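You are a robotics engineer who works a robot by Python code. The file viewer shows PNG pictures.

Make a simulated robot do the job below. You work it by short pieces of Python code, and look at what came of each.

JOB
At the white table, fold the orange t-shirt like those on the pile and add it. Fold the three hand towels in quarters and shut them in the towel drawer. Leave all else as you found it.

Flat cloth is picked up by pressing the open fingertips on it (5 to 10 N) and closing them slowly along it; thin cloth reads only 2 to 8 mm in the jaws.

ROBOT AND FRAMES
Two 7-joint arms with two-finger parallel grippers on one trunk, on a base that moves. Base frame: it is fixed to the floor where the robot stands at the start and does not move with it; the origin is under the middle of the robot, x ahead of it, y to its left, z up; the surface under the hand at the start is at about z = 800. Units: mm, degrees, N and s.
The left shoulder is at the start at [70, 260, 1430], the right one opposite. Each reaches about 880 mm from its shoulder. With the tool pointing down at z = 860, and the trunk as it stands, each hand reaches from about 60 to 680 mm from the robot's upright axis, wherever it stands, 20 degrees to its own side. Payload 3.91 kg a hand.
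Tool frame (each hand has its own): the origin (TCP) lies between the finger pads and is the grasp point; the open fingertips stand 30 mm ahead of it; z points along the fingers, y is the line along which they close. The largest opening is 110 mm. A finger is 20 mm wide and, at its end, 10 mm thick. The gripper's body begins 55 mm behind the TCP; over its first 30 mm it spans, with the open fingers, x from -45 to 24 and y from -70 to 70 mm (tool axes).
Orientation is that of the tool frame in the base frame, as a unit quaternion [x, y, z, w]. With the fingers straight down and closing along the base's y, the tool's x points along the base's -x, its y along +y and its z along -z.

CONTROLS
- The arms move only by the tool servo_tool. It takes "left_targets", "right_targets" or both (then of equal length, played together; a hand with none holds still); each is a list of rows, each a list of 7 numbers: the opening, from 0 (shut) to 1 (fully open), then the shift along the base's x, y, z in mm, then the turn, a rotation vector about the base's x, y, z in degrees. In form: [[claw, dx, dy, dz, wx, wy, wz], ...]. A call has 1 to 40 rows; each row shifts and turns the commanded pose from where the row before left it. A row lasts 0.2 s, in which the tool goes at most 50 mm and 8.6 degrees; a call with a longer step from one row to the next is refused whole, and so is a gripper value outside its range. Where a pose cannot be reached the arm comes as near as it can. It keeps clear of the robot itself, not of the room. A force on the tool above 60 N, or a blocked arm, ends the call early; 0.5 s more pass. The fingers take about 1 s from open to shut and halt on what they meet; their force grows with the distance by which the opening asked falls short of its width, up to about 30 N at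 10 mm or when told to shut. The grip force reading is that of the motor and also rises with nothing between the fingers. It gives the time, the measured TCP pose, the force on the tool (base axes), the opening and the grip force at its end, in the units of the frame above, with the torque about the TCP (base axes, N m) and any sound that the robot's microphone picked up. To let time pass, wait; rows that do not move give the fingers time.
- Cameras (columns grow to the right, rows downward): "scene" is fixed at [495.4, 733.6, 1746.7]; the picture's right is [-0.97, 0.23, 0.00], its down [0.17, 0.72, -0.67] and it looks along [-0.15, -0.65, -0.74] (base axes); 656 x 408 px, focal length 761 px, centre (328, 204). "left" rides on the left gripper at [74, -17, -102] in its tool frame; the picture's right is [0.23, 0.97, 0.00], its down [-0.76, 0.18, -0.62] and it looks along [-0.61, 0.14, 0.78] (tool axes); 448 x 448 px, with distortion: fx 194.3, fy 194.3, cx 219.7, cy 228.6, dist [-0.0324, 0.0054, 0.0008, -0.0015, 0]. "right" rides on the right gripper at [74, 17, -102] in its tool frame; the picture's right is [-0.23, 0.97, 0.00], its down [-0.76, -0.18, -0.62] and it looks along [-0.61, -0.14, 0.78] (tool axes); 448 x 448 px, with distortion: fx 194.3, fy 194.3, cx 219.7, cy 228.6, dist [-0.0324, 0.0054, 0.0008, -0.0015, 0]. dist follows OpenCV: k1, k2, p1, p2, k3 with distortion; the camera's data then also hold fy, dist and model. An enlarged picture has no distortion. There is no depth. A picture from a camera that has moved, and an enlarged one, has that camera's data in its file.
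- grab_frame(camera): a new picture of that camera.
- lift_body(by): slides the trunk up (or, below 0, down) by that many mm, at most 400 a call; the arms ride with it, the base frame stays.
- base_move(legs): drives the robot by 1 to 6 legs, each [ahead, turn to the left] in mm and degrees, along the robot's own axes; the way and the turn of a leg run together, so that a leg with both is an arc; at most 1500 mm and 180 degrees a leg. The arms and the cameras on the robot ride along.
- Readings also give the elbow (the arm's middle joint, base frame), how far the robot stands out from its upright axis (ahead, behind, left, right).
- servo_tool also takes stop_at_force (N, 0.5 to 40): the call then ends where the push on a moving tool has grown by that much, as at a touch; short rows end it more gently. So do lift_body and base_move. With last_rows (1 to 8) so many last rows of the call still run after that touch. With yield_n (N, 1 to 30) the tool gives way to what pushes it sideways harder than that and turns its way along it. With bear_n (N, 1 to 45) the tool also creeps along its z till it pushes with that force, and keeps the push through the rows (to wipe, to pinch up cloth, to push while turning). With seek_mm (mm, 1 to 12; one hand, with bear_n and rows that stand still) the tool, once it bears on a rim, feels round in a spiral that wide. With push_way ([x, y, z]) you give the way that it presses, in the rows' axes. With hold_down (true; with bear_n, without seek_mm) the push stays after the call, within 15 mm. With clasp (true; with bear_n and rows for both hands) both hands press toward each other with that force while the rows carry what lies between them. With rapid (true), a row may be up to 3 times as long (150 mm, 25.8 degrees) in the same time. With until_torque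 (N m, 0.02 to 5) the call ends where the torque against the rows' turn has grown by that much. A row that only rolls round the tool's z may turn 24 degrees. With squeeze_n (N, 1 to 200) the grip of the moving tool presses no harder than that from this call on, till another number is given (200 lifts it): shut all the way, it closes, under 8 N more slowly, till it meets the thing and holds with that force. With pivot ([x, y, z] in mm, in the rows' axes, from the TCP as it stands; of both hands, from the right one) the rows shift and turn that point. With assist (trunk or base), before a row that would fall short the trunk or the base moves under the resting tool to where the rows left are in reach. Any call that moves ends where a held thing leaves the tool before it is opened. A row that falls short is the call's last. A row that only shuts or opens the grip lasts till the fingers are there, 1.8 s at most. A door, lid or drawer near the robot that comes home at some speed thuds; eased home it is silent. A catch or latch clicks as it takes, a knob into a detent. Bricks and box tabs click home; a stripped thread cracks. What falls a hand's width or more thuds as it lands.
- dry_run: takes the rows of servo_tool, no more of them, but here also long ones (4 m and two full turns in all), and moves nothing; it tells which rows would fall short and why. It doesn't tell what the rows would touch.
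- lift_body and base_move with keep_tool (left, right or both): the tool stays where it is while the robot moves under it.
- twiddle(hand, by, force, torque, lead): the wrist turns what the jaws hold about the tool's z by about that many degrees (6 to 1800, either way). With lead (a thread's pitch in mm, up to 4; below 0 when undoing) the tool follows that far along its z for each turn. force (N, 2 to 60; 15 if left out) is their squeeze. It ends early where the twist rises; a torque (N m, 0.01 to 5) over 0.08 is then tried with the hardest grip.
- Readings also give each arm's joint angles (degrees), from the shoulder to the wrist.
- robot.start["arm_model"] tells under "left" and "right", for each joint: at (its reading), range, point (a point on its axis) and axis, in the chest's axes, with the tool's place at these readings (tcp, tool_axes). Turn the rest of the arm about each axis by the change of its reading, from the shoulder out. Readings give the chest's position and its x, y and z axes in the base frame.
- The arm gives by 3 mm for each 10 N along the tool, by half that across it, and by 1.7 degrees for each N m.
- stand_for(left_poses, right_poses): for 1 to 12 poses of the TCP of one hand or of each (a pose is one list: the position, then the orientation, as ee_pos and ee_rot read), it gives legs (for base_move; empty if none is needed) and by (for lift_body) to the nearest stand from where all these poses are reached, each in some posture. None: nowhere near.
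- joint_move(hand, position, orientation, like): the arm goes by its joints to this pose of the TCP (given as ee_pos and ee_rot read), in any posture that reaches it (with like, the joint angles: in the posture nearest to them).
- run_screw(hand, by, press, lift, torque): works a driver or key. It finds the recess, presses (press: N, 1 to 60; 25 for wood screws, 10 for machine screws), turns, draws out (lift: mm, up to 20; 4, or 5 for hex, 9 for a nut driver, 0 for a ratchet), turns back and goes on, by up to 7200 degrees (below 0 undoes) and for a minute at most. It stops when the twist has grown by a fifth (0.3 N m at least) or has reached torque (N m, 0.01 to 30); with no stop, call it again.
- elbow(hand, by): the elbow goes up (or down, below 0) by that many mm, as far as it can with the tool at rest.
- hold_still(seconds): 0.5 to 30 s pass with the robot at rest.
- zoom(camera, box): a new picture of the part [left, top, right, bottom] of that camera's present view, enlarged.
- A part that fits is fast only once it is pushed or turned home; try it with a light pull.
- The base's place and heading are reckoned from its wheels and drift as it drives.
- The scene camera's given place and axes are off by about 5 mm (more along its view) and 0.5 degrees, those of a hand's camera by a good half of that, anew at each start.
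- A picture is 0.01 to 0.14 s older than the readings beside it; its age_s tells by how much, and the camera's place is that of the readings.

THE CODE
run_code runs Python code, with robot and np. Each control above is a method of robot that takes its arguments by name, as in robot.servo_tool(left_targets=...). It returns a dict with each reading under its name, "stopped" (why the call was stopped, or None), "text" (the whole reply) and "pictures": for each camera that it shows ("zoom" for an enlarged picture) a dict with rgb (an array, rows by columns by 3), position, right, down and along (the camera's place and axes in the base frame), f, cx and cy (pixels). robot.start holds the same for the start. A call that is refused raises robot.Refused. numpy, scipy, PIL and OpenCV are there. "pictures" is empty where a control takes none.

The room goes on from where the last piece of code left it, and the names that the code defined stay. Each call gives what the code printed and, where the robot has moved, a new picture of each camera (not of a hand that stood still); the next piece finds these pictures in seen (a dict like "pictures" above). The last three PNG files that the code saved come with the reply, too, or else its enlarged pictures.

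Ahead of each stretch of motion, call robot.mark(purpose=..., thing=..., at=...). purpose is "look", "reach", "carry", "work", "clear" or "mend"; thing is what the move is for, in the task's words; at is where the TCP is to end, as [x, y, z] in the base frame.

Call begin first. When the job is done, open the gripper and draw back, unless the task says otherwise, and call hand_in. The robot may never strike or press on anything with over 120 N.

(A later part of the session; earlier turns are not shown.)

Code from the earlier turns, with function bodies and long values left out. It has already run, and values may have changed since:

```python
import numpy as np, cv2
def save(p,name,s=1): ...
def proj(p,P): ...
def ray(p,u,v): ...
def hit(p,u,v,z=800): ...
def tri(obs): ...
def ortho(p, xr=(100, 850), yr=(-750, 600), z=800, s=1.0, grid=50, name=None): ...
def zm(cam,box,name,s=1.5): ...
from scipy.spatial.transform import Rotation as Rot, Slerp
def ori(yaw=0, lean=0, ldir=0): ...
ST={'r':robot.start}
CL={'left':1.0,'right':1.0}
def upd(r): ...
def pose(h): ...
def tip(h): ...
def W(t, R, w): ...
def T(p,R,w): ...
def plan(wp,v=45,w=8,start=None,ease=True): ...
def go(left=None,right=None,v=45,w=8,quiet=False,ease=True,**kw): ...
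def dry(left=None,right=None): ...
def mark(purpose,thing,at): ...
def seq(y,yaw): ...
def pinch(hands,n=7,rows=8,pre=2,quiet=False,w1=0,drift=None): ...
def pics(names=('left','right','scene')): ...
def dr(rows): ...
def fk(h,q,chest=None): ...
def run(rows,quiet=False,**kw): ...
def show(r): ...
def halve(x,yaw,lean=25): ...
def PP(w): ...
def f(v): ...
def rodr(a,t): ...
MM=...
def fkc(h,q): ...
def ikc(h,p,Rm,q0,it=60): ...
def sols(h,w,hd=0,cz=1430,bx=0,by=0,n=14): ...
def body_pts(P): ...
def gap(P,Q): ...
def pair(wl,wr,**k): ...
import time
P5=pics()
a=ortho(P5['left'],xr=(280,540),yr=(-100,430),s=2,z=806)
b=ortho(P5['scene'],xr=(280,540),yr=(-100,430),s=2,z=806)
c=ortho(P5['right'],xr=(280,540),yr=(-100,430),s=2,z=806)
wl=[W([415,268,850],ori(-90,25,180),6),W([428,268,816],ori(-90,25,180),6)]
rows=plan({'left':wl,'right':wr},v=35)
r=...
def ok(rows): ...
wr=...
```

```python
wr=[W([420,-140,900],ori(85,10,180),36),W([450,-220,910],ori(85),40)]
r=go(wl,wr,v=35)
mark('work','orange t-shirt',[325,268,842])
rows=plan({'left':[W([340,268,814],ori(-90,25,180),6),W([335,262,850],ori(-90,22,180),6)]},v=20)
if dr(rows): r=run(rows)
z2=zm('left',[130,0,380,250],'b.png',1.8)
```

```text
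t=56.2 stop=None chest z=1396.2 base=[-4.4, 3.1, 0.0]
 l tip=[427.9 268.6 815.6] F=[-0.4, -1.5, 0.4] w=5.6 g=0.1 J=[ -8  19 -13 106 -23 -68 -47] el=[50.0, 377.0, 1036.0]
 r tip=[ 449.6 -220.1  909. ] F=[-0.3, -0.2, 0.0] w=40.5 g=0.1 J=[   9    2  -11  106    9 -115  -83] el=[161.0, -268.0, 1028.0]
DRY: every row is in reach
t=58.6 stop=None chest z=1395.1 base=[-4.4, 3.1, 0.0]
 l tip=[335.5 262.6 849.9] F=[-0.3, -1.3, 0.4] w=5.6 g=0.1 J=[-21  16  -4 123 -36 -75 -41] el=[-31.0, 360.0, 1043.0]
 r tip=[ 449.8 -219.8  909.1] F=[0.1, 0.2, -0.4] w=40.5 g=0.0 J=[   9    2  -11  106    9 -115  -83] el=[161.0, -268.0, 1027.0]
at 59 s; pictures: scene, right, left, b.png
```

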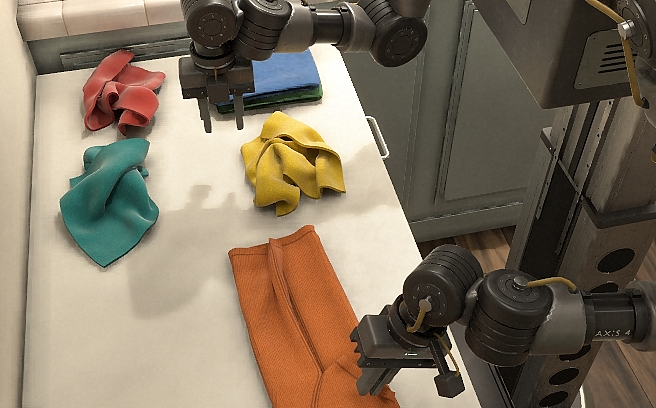

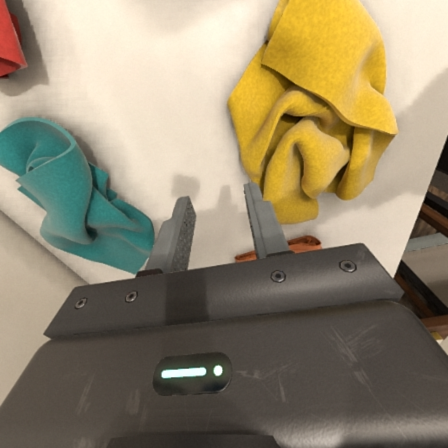

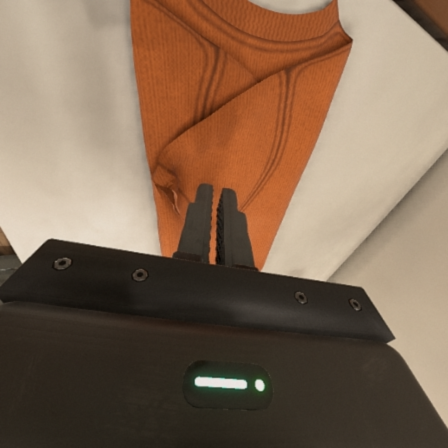

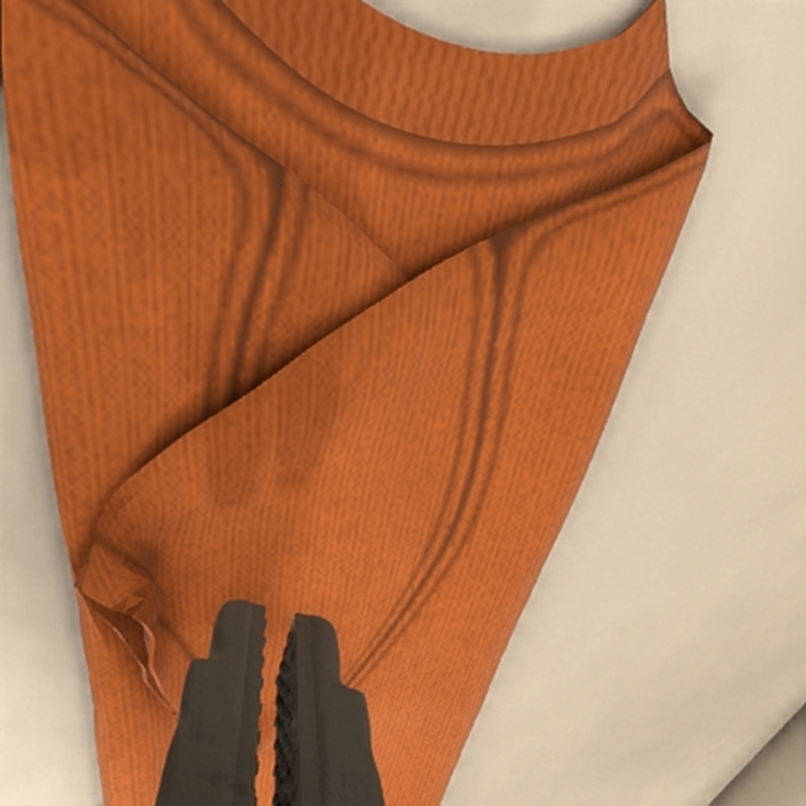

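```python
P6=pics()
a=ortho(P6['left'],xr=(200,540),yr=(-100,430),s=2,z=806);b=ortho(P6['scene'],xr=(200,540),yr=(-100,430),s=2,z=806)
save(np.vstack([a,b]),'c.png',0.9)
# calibrate the scene camera with the right fingertips
z=zm('scene',[180,80,270,145],'a.png',1.3)
p,R=pose('right')
for sgn in (1,-1):
    for xx in (-10,10): print(proj(z,p+R.apply([xx,sgn*20.2,30]))*1.3)
```

```text
[523.65752645 345.91091583]
[517.31581186 280.25999135]
[321.42490582 365.82026744]
[317.19489926 299.76143108]
at 59 s; pictures: c.png, a.png
```

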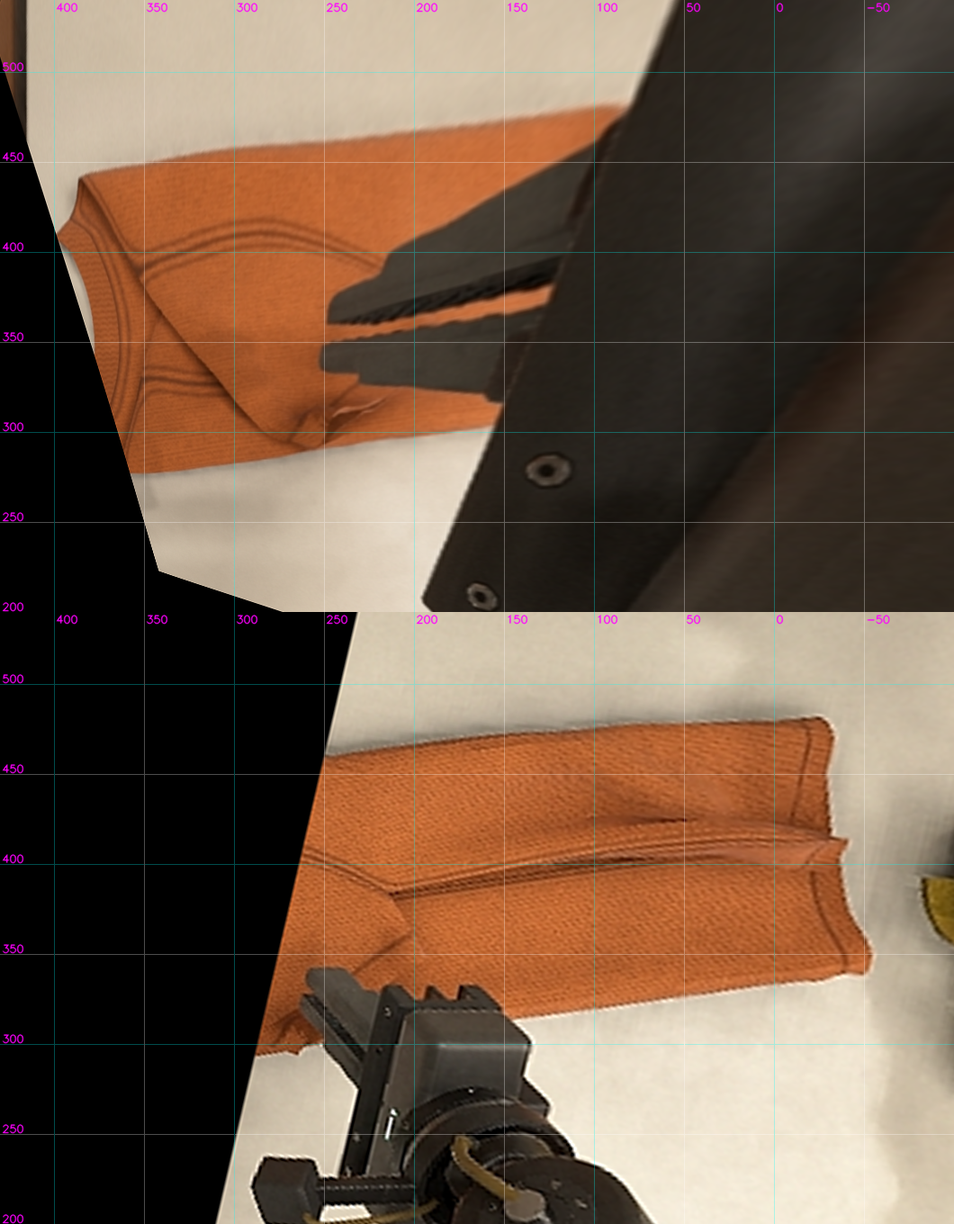

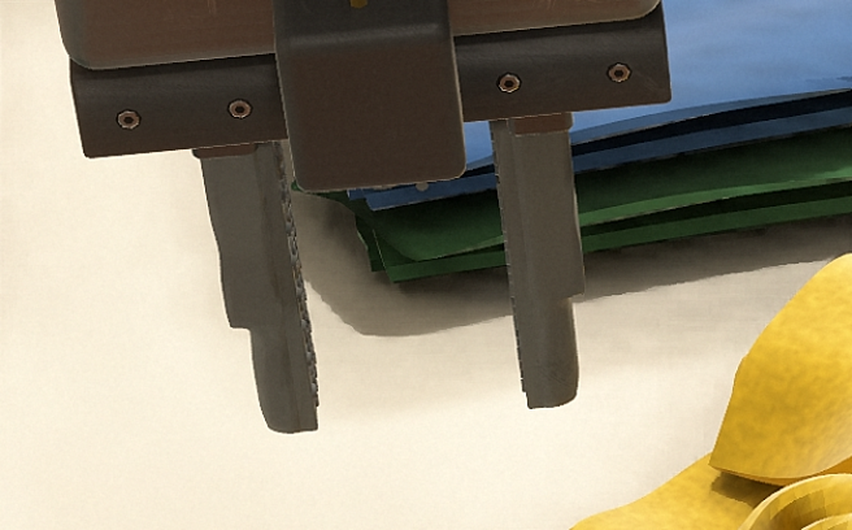

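```python
def cal(p):
    if abs(p['position'][2]-1746.7)<0.5 and not p.get('cal'):
        p=dict(p); Q=Rot.from_rotvec(p['right']*7.2/761.3)
        p['down']=Q.apply(p['down']); p['along']=Q.apply(p['along']); p['cal']=True
    return p
zc=cal(z)
for sgn in (1,-1): print(proj(zc,p+R.apply([-10,sgn*20.2,30]))*1.3)
def pics(names=('left','right','scene')): return {n:cal(robot.grab_frame(camera=n)['pictures'][n]) for n in names}
def zm(cam,box,name,s=1.5):
    z=cal(robot.zoom(camera=cam,box=box)['pictures']['zoom']); save(z,name,s); return z
z=zm('scene',[215,215,335,290],'b.png',1.3)
ortho(z,xr=(300,520),yr=(-100,100),s=4,z=808,grid=10,name='a.png');
for yaw in (7,-173):
    wl=[W([380,150,880],ori((-90+yaw)/2,10,180),30),W([405,20,860],ori(yaw),40),W([408,-20,830],ori(yaw),40),W([408,-20,805],ori(yaw),40)]
    print(yaw,ok(plan({'left':wl},v=40))[:250])
```

```text
[524.37668695 405.28651179]
[322.31117251 425.15805053]
7 left hand would fall short: row 8, 9, 10, 11, 12 (row 8: the arm would meet the robot's body; short by 17.0 mm and 7.0 degrees; another posture of the arm reaches the last pose; with assist the robot looks for a place from which the rows are in reach
-173 left hand would fall short: row 13, 14 (row 13: the arm would meet the robot's body; short by 23.0 mm and 0.0 degrees; another posture of the arm reaches the last pose; with assist the robot looks for a place from which the rows are in reach)
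at 59 s; pictures: scene, b.png, a.png
```

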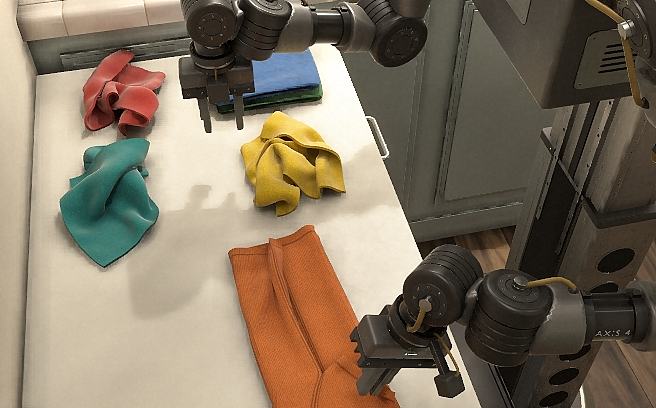

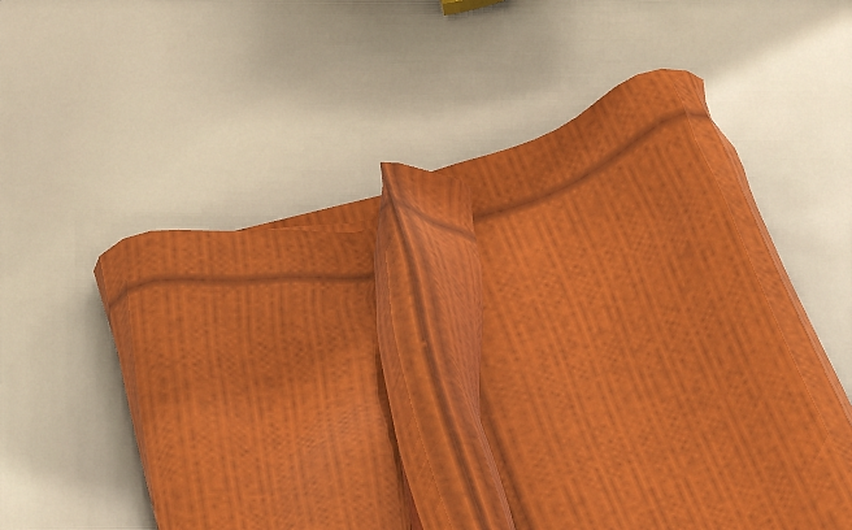

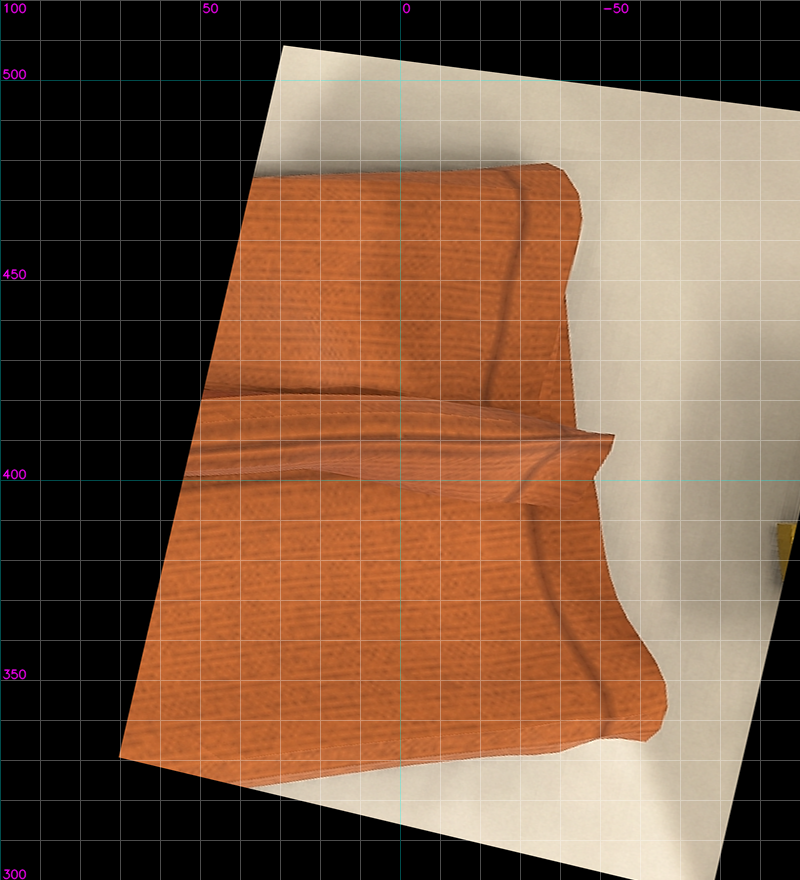

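```python
def cur(): 
    r=ST['r']; A=np.array(r['chest axes']).T; c=r['chest position']
    return dict(hd=np.degrees(np.arctan2(A[1,0],A[0,0])),cz=c[2],bx=c[0],by=c[1])
def margin(h,q):
    m=MM[h]; lim=np.minimum(q-m['lo'],m['hi']-q); lim[1]=min(lim[1],q[1]-np.interp(q[0],[10,19,30,45,70],[-3,-8,-12,-15,-23])); lim[3]=min(lim[3],q[3]-8)
    return lim
def jsim(h,q1,q0=None):
    q0=np.array(ST['r'][h+'_joint angles']) if q0 is None else q0
    out=[]
    for t in np.linspace(0,1,11):
        p,Rm,pts=fk(h,q0+(q1-q0)*t); out.append(np.r_[p+Rm@[0,0,30],pts[3]])
    return np.array(out)
def postures(h,w,n=30,pr=True):
    S=sols(h,w,n=n,**cur()); q0=np.array(ST['r'][h+'_joint angles'])
    S.sort(key=lambda s:s[0][2]); last=None; out=[]
    for q,P in S:
        if last is not None and np.abs(q-last).max()<10: continue
        last=q; out.append(q); js=jsim(h,q)
        if pr: print(len(out)-1,q.round(0),'marg %.0f'%margin(h,q).min(),'el',P[3].round(0),'dq %.0f'%np.abs(q-q0).max(),'minz %.0f'%js[:,2].min(),'mid',js[5,:3].round(0))
    return out
for yaw in (6,-174):
    print(yaw); postures('left',W([403,-15,860],ori(yaw),0))
```

```text
6
0 [  26.   -7.  -71.   78.   82. -113.   -6.] marg 2 el [ 244.  186. 1066.] dq 118 minz 823 mid [398. 105. 823.]
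1 [  21.   -6.  -62.   83.   60. -108.    8.] marg 2 el [ 216.  192. 1051.] dq 97 minz 826 mid [399. 111. 827.]
2 [  19.   -6.  -58.   85.   50. -106.   14.] marg 2 el [ 205.  193. 1047.] dq 87 minz 827 mid [397. 114. 827.]
3 [  16.   -6.  -53.   87.   38. -105.   22.] marg 0 el [ 193.  194. 1042.] dq 75 minz 827 mid [394. 117. 827.]
4 [  14.   -7.  -49.   88.   26. -104.   29.] marg -1 el [ 182.  192. 1039.] dq 70 minz 826 mid [390. 119. 826.]
5 [  12.   -8.  -42.   89.    9. -104.   40.] marg -4 el [ 170.  186. 1037.] dq 81 minz 825 mid [385. 123. 825.]
6 [  10.  -10.  -35.   89.   -9. -104.   51.] marg -7 el [ 162.  176. 1037.] dq 92 minz 822 mid [380. 125. 822.]
7 [  10.  -13.  -29.   88.  -25. -104.   61.] marg -10 el [ 159.  164. 1039.] dq 102 minz 819 mid [375. 127. 819.]
8 [  10.  -16.  -22.   87.  -43. -106.   72.] marg -13 el [ 159.  148. 1044.] dq 113 minz 815 mid [370. 130. 815.]
9 [  10.  -18.  -17.   85.  -54. -107.   80.] marg -15 el [ 162.  137. 1048.] dq 120 minz 812 mid [367. 132. 812.]
10 [  11.  -21.  -11.   81.  -70. -109.   90.] marg -17 el [ 169.  119. 1057.] dq 131 minz 807 mid [363. 135. 807.]
-174
0 [  82.  -14. -136.   86.  -46.   -5.   17.] marg 9 el [ 426.  150. 1321.] dq 132 minz 850 mid [ 310. -236. 1013.]
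1 [  75.   -8. -123.   84.  -58.  -12.    9.] marg 15 el [ 424.  181. 1282.] dq 119 minz 850 mid [ 339. -193.  975.]
2 [  66.   -4. -108.   81.  -70.  -21.    1.] marg 14 el [ 410.  205. 1236.] dq 104 minz 850 mid [ 363. -144.  935.]
3 [ 60.  -2. -97.  79. -78. -29.  -4.] marg 6 el [ 395.  216. 1203.] dq 93 minz 850 mid [ 375. -107.  909.]
4 [  16.   -7.  -52.   88.   34. -105. -156.] marg -0 el [ 189.  193. 1041.] dq 115 minz 827 mid [393. 118. 827.]
5 [  12.   -8.  -41.   89.    6. -104. -138.] marg -4 el [ 169.  185. 1036.] dq 97 minz 824 mid [385. 123. 824.]
6 [  10.  -13.  -28.   88.  -28. -104. -117.] marg -10 el [ 158.  162. 1039.] dq 76 minz 819 mid [374. 128. 819.]
7 [  10.  -15.  -24.   87.  -39. -105. -110.] marg -12 el [ 159.  152. 1042.] dq 69 minz 816 mid [371. 129. 816.]
at 59 s; pictures: none, as the robot has not moved
```

```python
t0=time.time();res=[]
for yaw in (6,-174):
  for y1 in (-90,-130,-174,-210) if yaw<0 else (-90,-40,6,40):
    for l,ld in ((0,0),(20,90),(25,180),(20,0)):
        wl=[W([400,130,900],ori(y1,l,ld),30),W([403,-30,850],ori(yaw),46),W([403,-34,800],ori(yaw),46)]
        t=ok(plan({'left':wl},v=45)); res.append((yaw,y1,l,ld,t[:110]))
        print(res[-1])
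print(time.time()-t0)
```

```text
(6, -90, 0, 0, "left hand would fall short: row 8, 9, 10, 11, 12, 13, 14, 15, 17, 18 (row 8: the arm would meet the robot's bo")
(6, -90, 20, 90, "left hand would fall short: row 11, 12, 13, 14, 15, 16, 17 (row 11: the arm would meet the robot's body; short")
(6, -90, 25, 180, "left hand would fall short: row 9, 10, 11, 12, 13, 14, 15 (row 9: the arm would meet the robot's body; short b")
(6, -90, 20, 0, 'left hand would fall short: row 4, 5, 6, 10, 11, 12, 13, 14, 15, 16, 17, 18 (row 4: joint 6 at its end (1 is a')
(6, -40, 0, 0, "left hand would fall short: row 6, 7, 8, 9, 10, 11, 12, 13 (row 6: the arm would meet the robot's body; short ")
(6, -40, 20, 90, "left hand would fall short: row 9, 10, 11, 12, 13, 14 (row 9: the arm would meet the robot's body; short by 5.")
(6, -40, 25, 180, "left hand would fall short: row 13, 15 (row 13: the arm would meet the robot's body; short by 13.0 mm and 5.0 ")
(6, -40, 20, 0, 'left hand would fall short: row 6, 7, 8, 9, 10, 11, 12, 13, 14, 15 (row 6: joint 6 at its end (1 is at the sho')
(6, 6, 0, 0, "left hand would fall short: row 8, 9, 10, 11, 12, 13, 14, 15, 16 (row 8: the arm would meet the robot's body; ")
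(6, 6, 20, 90, 'left hand would fall short: row 10, 11, 12, 13, 14, 15, 16, 17, 18, 19, 20, 21 (row 10: the arm would meet the')
(6, 6, 25, 180, "left hand would fall short: row 19, 20, 21 (row 19: the arm would meet the robot's body; short by 10.0 mm and ")
(6, 6, 20, 0, "left hand would fall short: row 6, 7, 8, 9, 10, 11, 12, 13, 14, 15, 16 (row 6: the arm would meet the robot's ")
(6, 40, 0, 0, "left hand would fall short: row 9, 10, 11, 12, 13, 14, 15, 16, 17, 18 (row 9: the arm would meet the robot's b")
(6, 40, 20, 90, 'left hand would fall short: row 8, 9, 10, 11, 12, 13, 14, 15, 16, 17, 18, 19, 20, 21 (row 8: the arm would mee')
(6, 40, 25, 180, "left hand would fall short: row 22, 23 (row 22: the arm would meet the robot's body; short by 9.0 mm and 3.0 d")
(6, 40, 20, 0, 'left hand would fall short: row 6, 7, 8, 9, 10, 11, 12, 13, 14, 15, 16, 17 (row 6: the arm would meet the robo')
(-174, -90, 0, 0, "left hand would fall short: row 16, 17, 18 (row 16: the arm would meet the robot's body; short by 11.0 mm and ")
(-174, -90, 20, 90, "left hand would fall short: row 14, 15, 16, 17 (row 14: the arm would meet the robot's body; short by 12.0 mm ")
(-174, -90, 25, 180, "left hand would fall short: row 16, 17, 18 (row 16: the arm would meet the robot's body; short by 10.0 mm and ")
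(-174, -90, 20, 0, 'left hand would fall short: row 4, 5, 6, 16, 17, 18, 19 (row 4: joint 6 at its end (1 is at the shoulder); sho')
(-174, -130, 0, 0, "left hand would fall short: row 12, 13, 14 (row 12: the arm would meet the robot's body; short by 22.0 mm and ")
(-174, -130, 20, 90, "left hand would fall short: row 2, 3, 4, 5, 6 (row 2: the arm would meet the robot's body; short by 30.0 mm an")
(-174, -130, 25, 180, "left hand would fall short: row 12, 13 (row 12: the arm would meet the robot's body; short by 15.0 mm and 6.0 ")
(-174, -130, 20, 0, 'left hand would fall short: row 5, 6, 7, 8 (row 5: joint 6 at its end (1 is at the shoulder); short by 8.0 mm ')
(-174, -174, 0, 0, "left hand would fall short: row 17, 18, 19 (row 17: the arm would meet the robot's body; short by 11.0 mm and ")
(-174, -174, 20, 90, 'every row is in reach')
(-174, -174, 25, 180, "left hand would fall short: row 17, 18 (row 17: the arm would meet the robot's body; short by 9.0 mm and 2.0 d")
(-174, -174, 20, 0, 'left hand would fall short: row 9, 10, 11, 12, 13, 14 (row 9: joint 6 at its end (1 is at the shoulder); short')
(-174, -210, 0, 0, 'every row is in reach')
(-174, -210, 20, 90, 'every row is in reach')
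(-174, -210, 25, 180, "left hand would fall short: row 21, 22 (row 21: the arm would meet the robot's body; short by 9.0 mm and 3.0 d")
(-174, -210, 20, 0, 'every row is in reach')
4.787384986877441
at 59 s; pictures: scene
```

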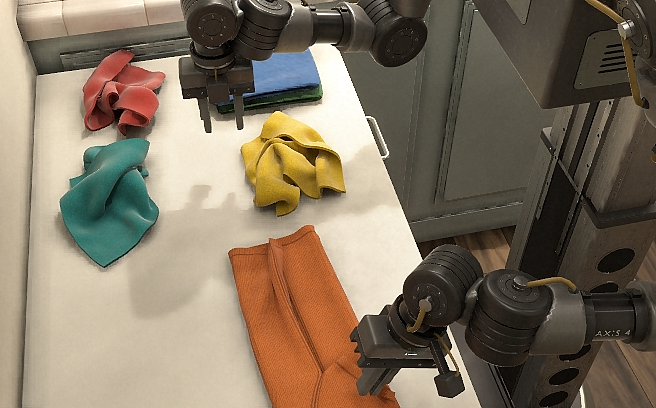

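```python
ap=[W([400,130,900],ori(-174,20,90),30),W([403,-15,850],ori(-174),46)]
dn=[W([403,-19,808],ori(-174),46)]
lift=[W([405,-30,880],ori(-174,10,90),0),W([406,-48,975],ori(-174,20,90),0),W([398,30,955],ori(-174,28,90),0),W([391,95,900],ori(-174,35,90),0),W([387,122,835],ori(-174,40,90),0)]
print(ok(plan({'left':ap},v=45))); dry(ap+dn+lift)
rows=plan({'left':ap},v=45)
mark('reach','orange t-shirt',[403,-19,835])
r=run(rows)
P7=pics()
ortho(P7['left'],xr=(300,520),yr=(-100,120),s=4,z=808,grid=10,name='a.png');
dry(dn+lift)
```

```text
every row is in reach
every row is in reach
t=64.2 stop=None chest z=1396.1 base=[-4.4, 3.1, 0.0]
 l tip=[403.  -16.1 850.1] F=[0.2, 0.0, 0.0] w=46.6 g=0.1 J=[  64   -4 -107   79  -71  -22   -1] el=[403.9, 204.0, 1225.0]
 r tip=[ 449.8 -220.2  909. ] F=[-0.1, 0.1, 0.0] w=40.5 g=0.0 J=[   9    2  -11  106    9 -115  -83] el=[161.0, -268.0, 1028.0]
every row is in reach
at 64 s; pictures: scene, left, a.png
```

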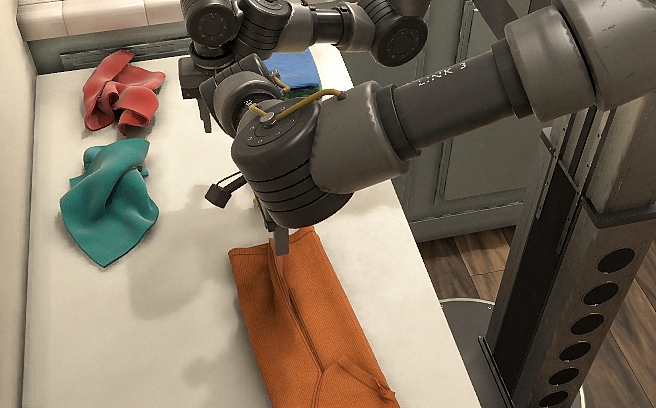

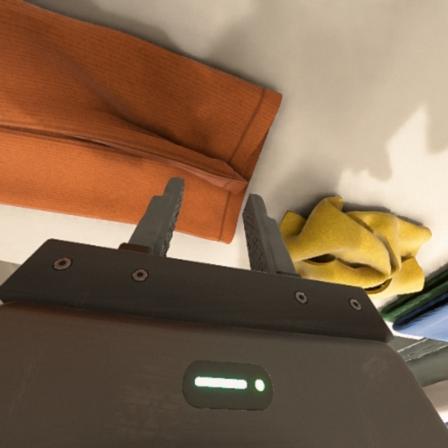

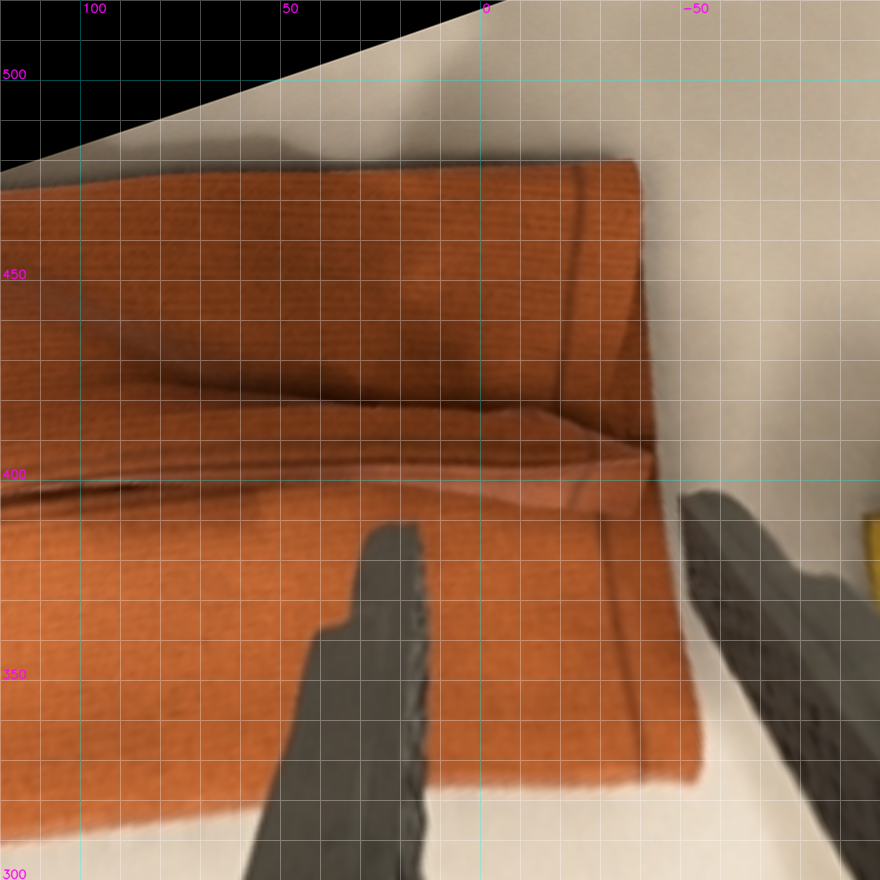

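```python
r=go([W([402,-11,809],ori(-174),44)],v=25,quiet=True)
r=pinch(['left'],pre=4,rows=8,drift={'left':[0,-2,0]})
z=zm('left',[120,80,320,280],'a.png',1.5)
```

```text
t=73.0 stop=None chest z=1396.1 base=[-4.4, 3.1, 0.0]
 l tip=[402.  -12.6 805.6] F=[0.8, -0.6, 7.1] w=7.6 g=5.2 J=[  60   -4 -109   72  -64  -23   -8] el=[390.0, 202.9, 1200.0]
 r tip=[ 449.5 -219.9  909.3] F=[0.0, 0.1, -0.1] w=40.5 g=0.1 J=[   9    2  -11  106    9 -115  -83] el=[161.0, -268.0, 1028.0]
at 73 s; pictures: scene, left, a.png
```

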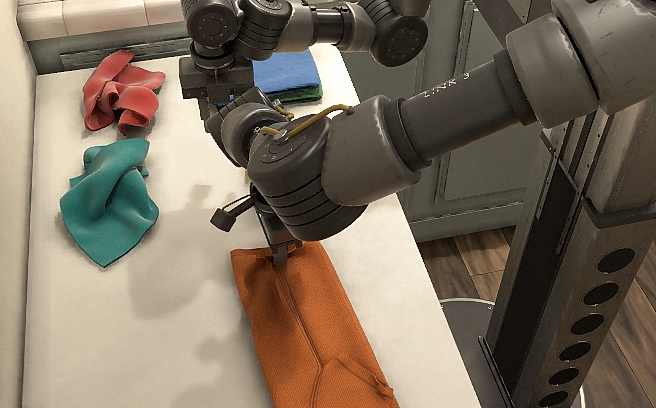

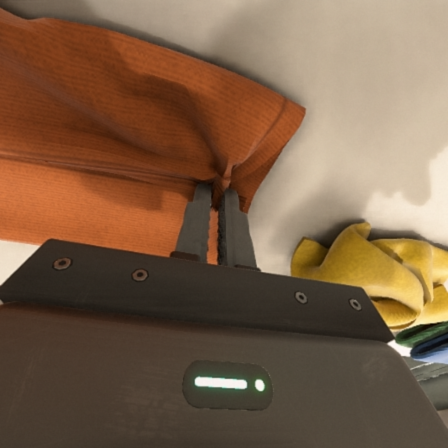

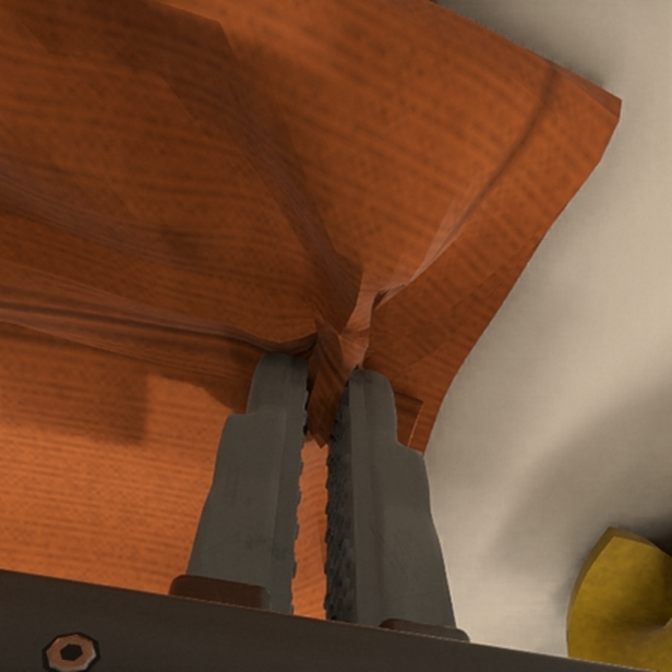

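```python
P8=pics()
a=ortho(P8['left'],xr=(300,520),yr=(-100,120),s=3,z=806,grid=10)
z=zm('scene',[215,215,335,290],'b.png',1.3)
b=ortho(z,xr=(300,520),yr=(-100,120),s=3,z=806,grid=10); save(np.hstack([a,b]),'a.png')
```

```text
at 73 s; pictures: b.png, a.png
```

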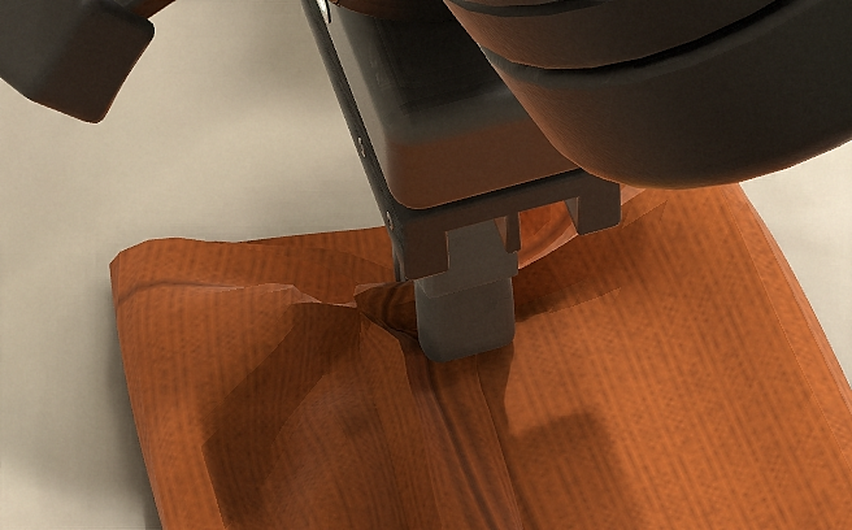

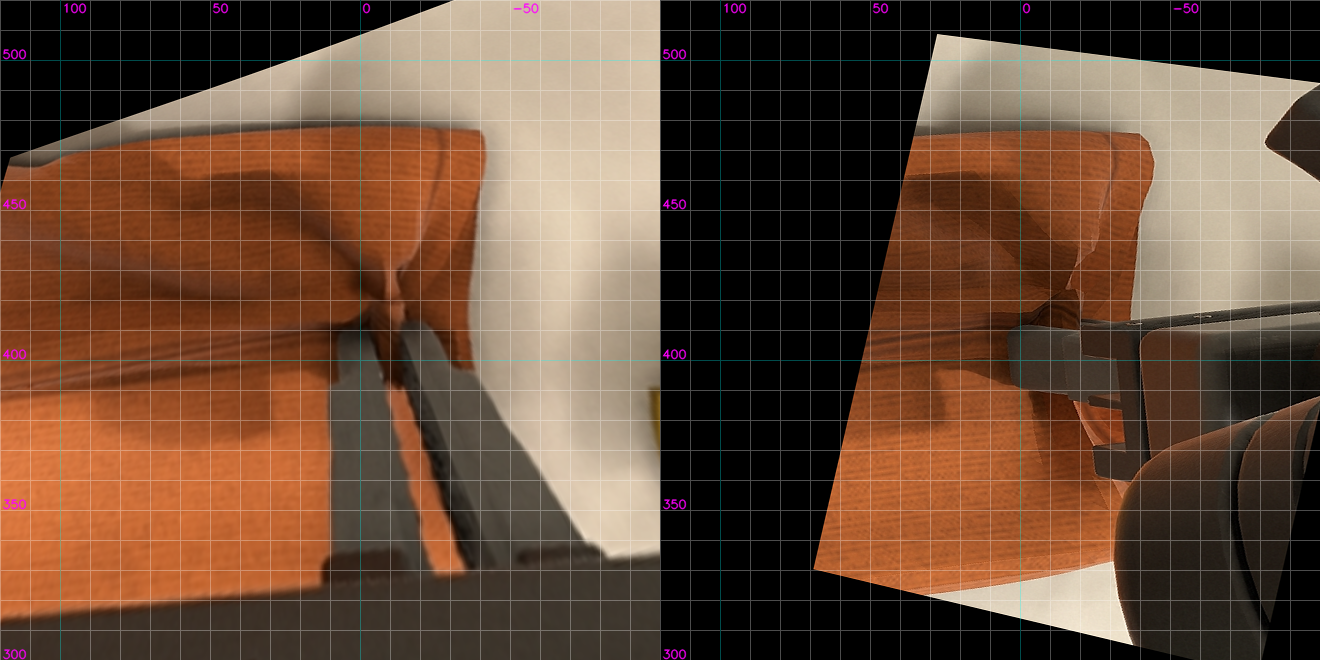

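```python
mark('work','orange t-shirt',[387,140,858])
r=go([W([403,-22,865],ori(-174,8,90),0)],v=25)
z=zm('scene',[195,185,355,300],'b.png',1.3)
z=zm('left',[120,60,340,280],'a.png',1.5)
z=zm('right',[200,200,360,290],'c.png',1.5)
```

```text
t=74.3 stop=None chest z=1396.0 base=[-4.4, 3.1, 0.0]
 l tip=[402.7 -21.3 863.3] F=[0.3, 0.1, -0.7] w=7.0 g=3.3 J=[  64    2 -104   86  -65  -23   -4] el=[408.0, 245.0, 1224.1]
 r tip=[ 449.9 -219.7  909.2] F=[-0.2, 0.3, 0.1] w=40.5 g=0.0 J=[   9    2  -11  106    9 -115  -83] el=[161.0, -268.0, 1028.0]
at 75 s; pictures: scene, left, b.png, a.png, c.png
```

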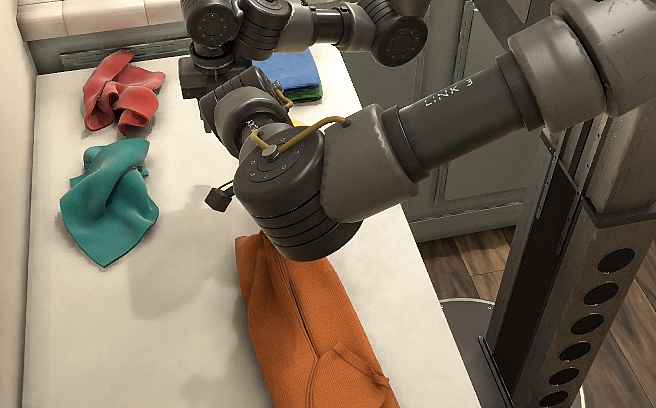

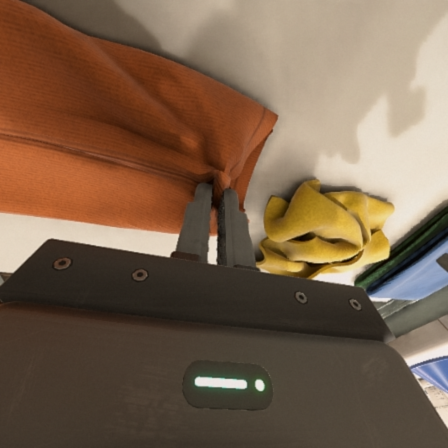

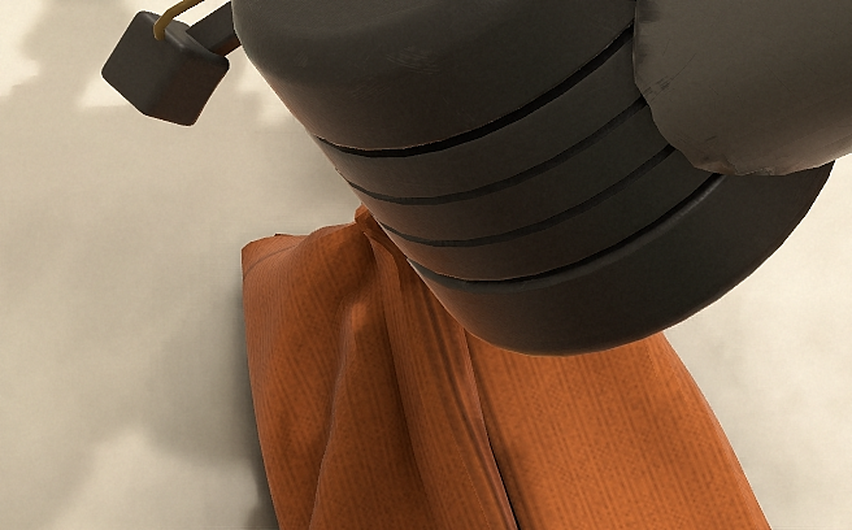

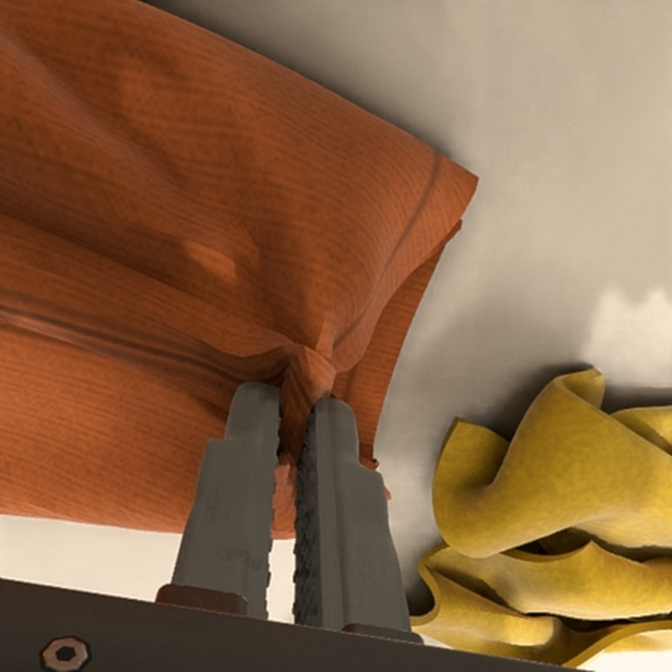

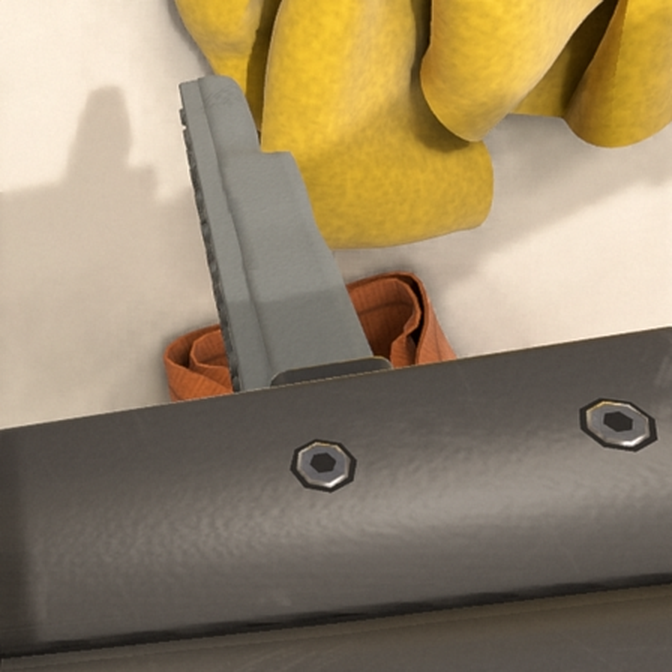

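```python
mark('mend','orange t-shirt',[402,-12,840])
r=go([W([402,-9,811],ori(-174),0)],v=25,quiet=True)
r=go([W([402,-9,813],ori(-174),30),W([402,-10,826],ori(-174),54)],v=25,ease=False)
P8=pics()
a=ortho(P8['left'],xr=(300,520),yr=(-100,120),s=3,z=804,grid=10)
z=zm('scene',[215,215,335,290],'b.png',1.3)
b=ortho(z,xr=(300,520),yr=(-100,120),s=3,z=804,grid=10); save(np.hstack([a,b]),'a.png')
z=zm('right',[200,200,360,290],'c.png',1.5); print(r['left_ft_torque'])
```

```text
t=76.6 stop=None chest z=1396.0 base=[-4.4, 3.1, 0.0]
 l tip=[401.6  -9.2 826. ] F=[0.2, 0.1, -0.1] w=53.8 g=0.2 J=[  62   -3 -107   76  -68  -24   -5] el=[397.0, 210.0, 1210.0]
 r tip=[ 449.8 -219.9  909.1] F=[-0.2, 0.3, 0.1] w=40.5 g=0.1 J=[   9    2  -11  106    9 -115  -83] el=[161.0, -268.0, 1028.0]
[-0.02, 0.02, 0.0]
at 77 s; pictures: scene, left, b.png, a.png, c.png
```

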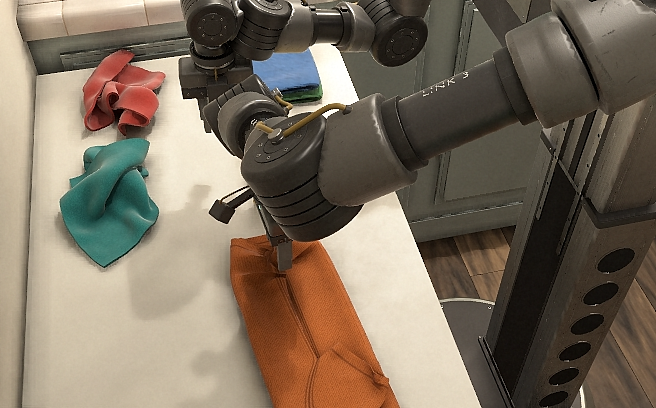

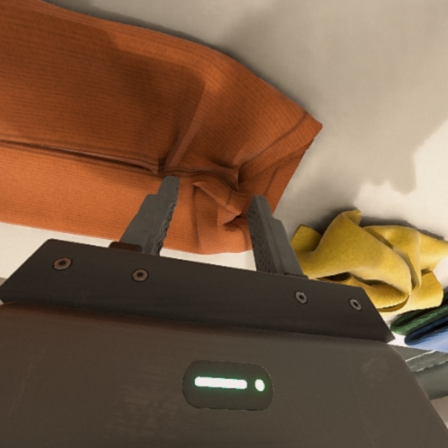

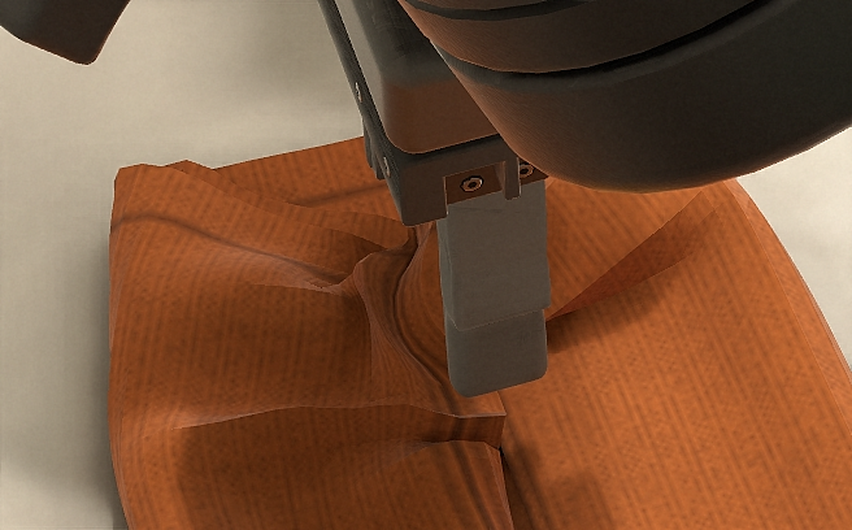

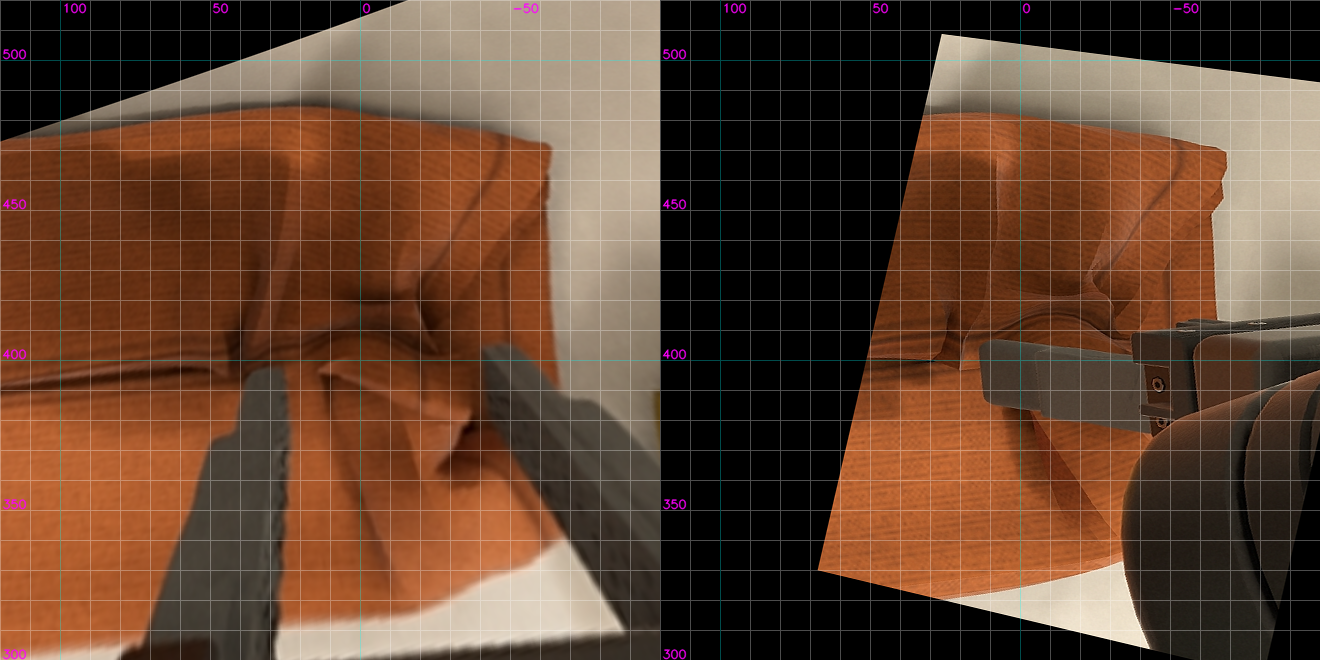

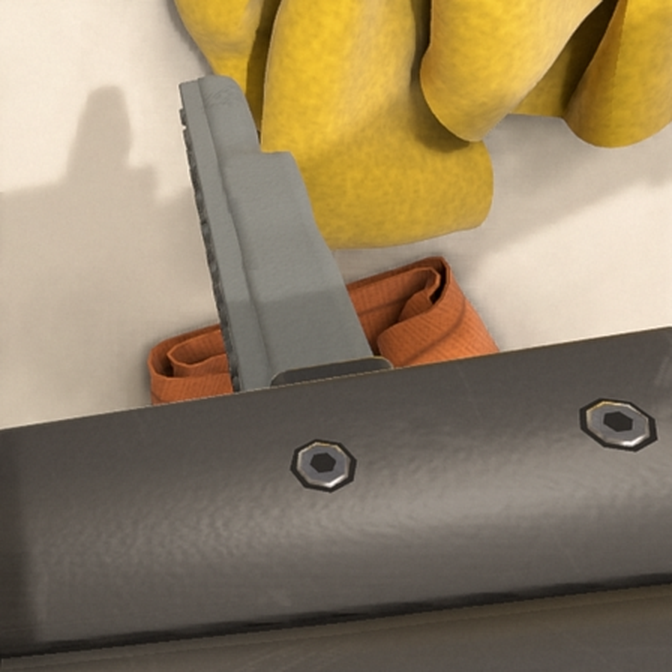

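```python
wl=[W([405,-24,824],ori(-174,4,-84),54),W([405,-25,807],ori(-174,4,-84),54)]
rows=plan({'left':wl},v=20)
if dr(rows):
    r=run(rows,quiet=True)
    r=run({'left':[[CL['left'],0,0,0,0,0,0]]*4},bear_n=10); print(r['left_ft_torque'])
    z=zm('left',[120,80,320,280],'a.png',1.5)
```

```text
DRY: every row is in reach
t=78.8 stop=None chest z=1396.2 base=[-4.4, 3.1, 0.0]
 l tip=[405.5 -25.4 805. ] F=[-1.2, 1.3, 11.5] w=53.6 g=0.1 J=[  60  -10 -110   63  -68  -21   -9] el=[382.0, 163.0, 1202.0]
 r tip=[ 449.3 -219.6  909.2] F=[0.0, 0.2, 0.0] w=40.5 g=0.1 J=[   9    2  -11  106    9 -115  -83] el=[161.0, -268.0, 1028.0]
   left_mean force : [-0.02, 1.08, 6.9]
   right_mean force : [0.07, 0.15, 0.01]
[-0.21, 0.07, -0.01]
at 79 s; pictures: scene, left, a.png
```

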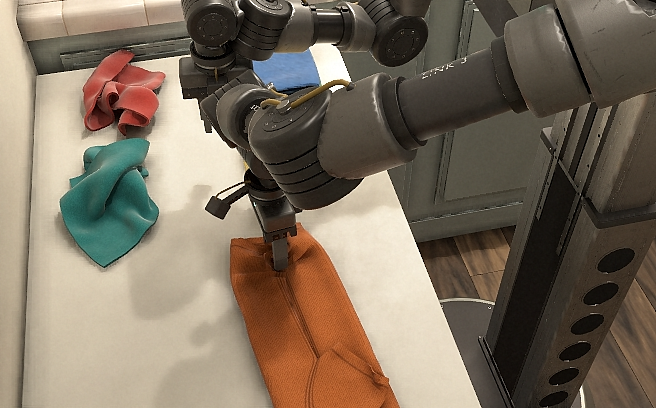

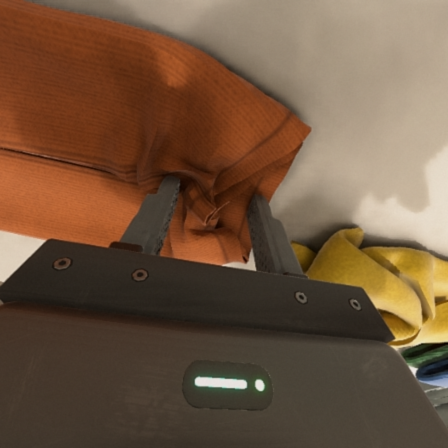

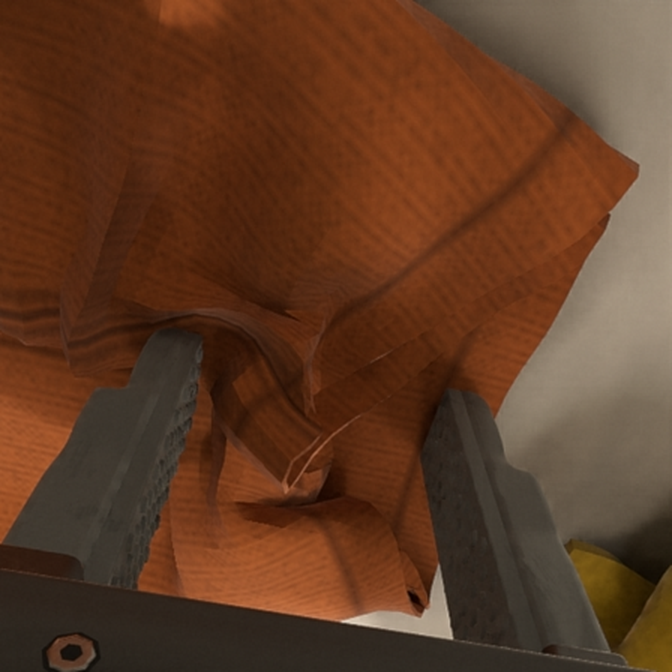

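```python
c0=CL['left'];n=10
rows={'left':[[c0*(1-(i+1)/n),-0.2,2.2,0,0.2,0,0] for i in range(n)]+[[0,0,0,0,0,0,0]]*2}
r=run(rows,bear_n=10); print(r['left_ft_torque'])
z=zm('left',[120,80,320,280],'a.png',1.5)
z=zm('scene',[215,215,335,290],'b.png',1.3)
```

```text
t=81.4 stop=None chest z=1396.0 base=[-4.4, 3.1, 0.0]
 l tip=[403.2  -4.3 804.6] F=[0.3, -2.5, 8.6] w=6.1 g=24.2 J=[  60   -9 -110   65  -70  -22   -7] el=[385.0, 174.0, 1202.0]
 r tip=[ 449.2 -220.2  909. ] F=[0.1, 0.2, 0.1] w=40.5 g=0.0 J=[   9    2  -11  106    9 -115  -83] el=[161.0, -268.0, 1028.0]
   left_mean force : [0.53, -2.53, 9.02]
   right_mean force : [0.04, 0.13, 0.03]
[-0.04, 0.07, 0.0]
at 82 s; pictures: scene, left, a.png, b.png
```

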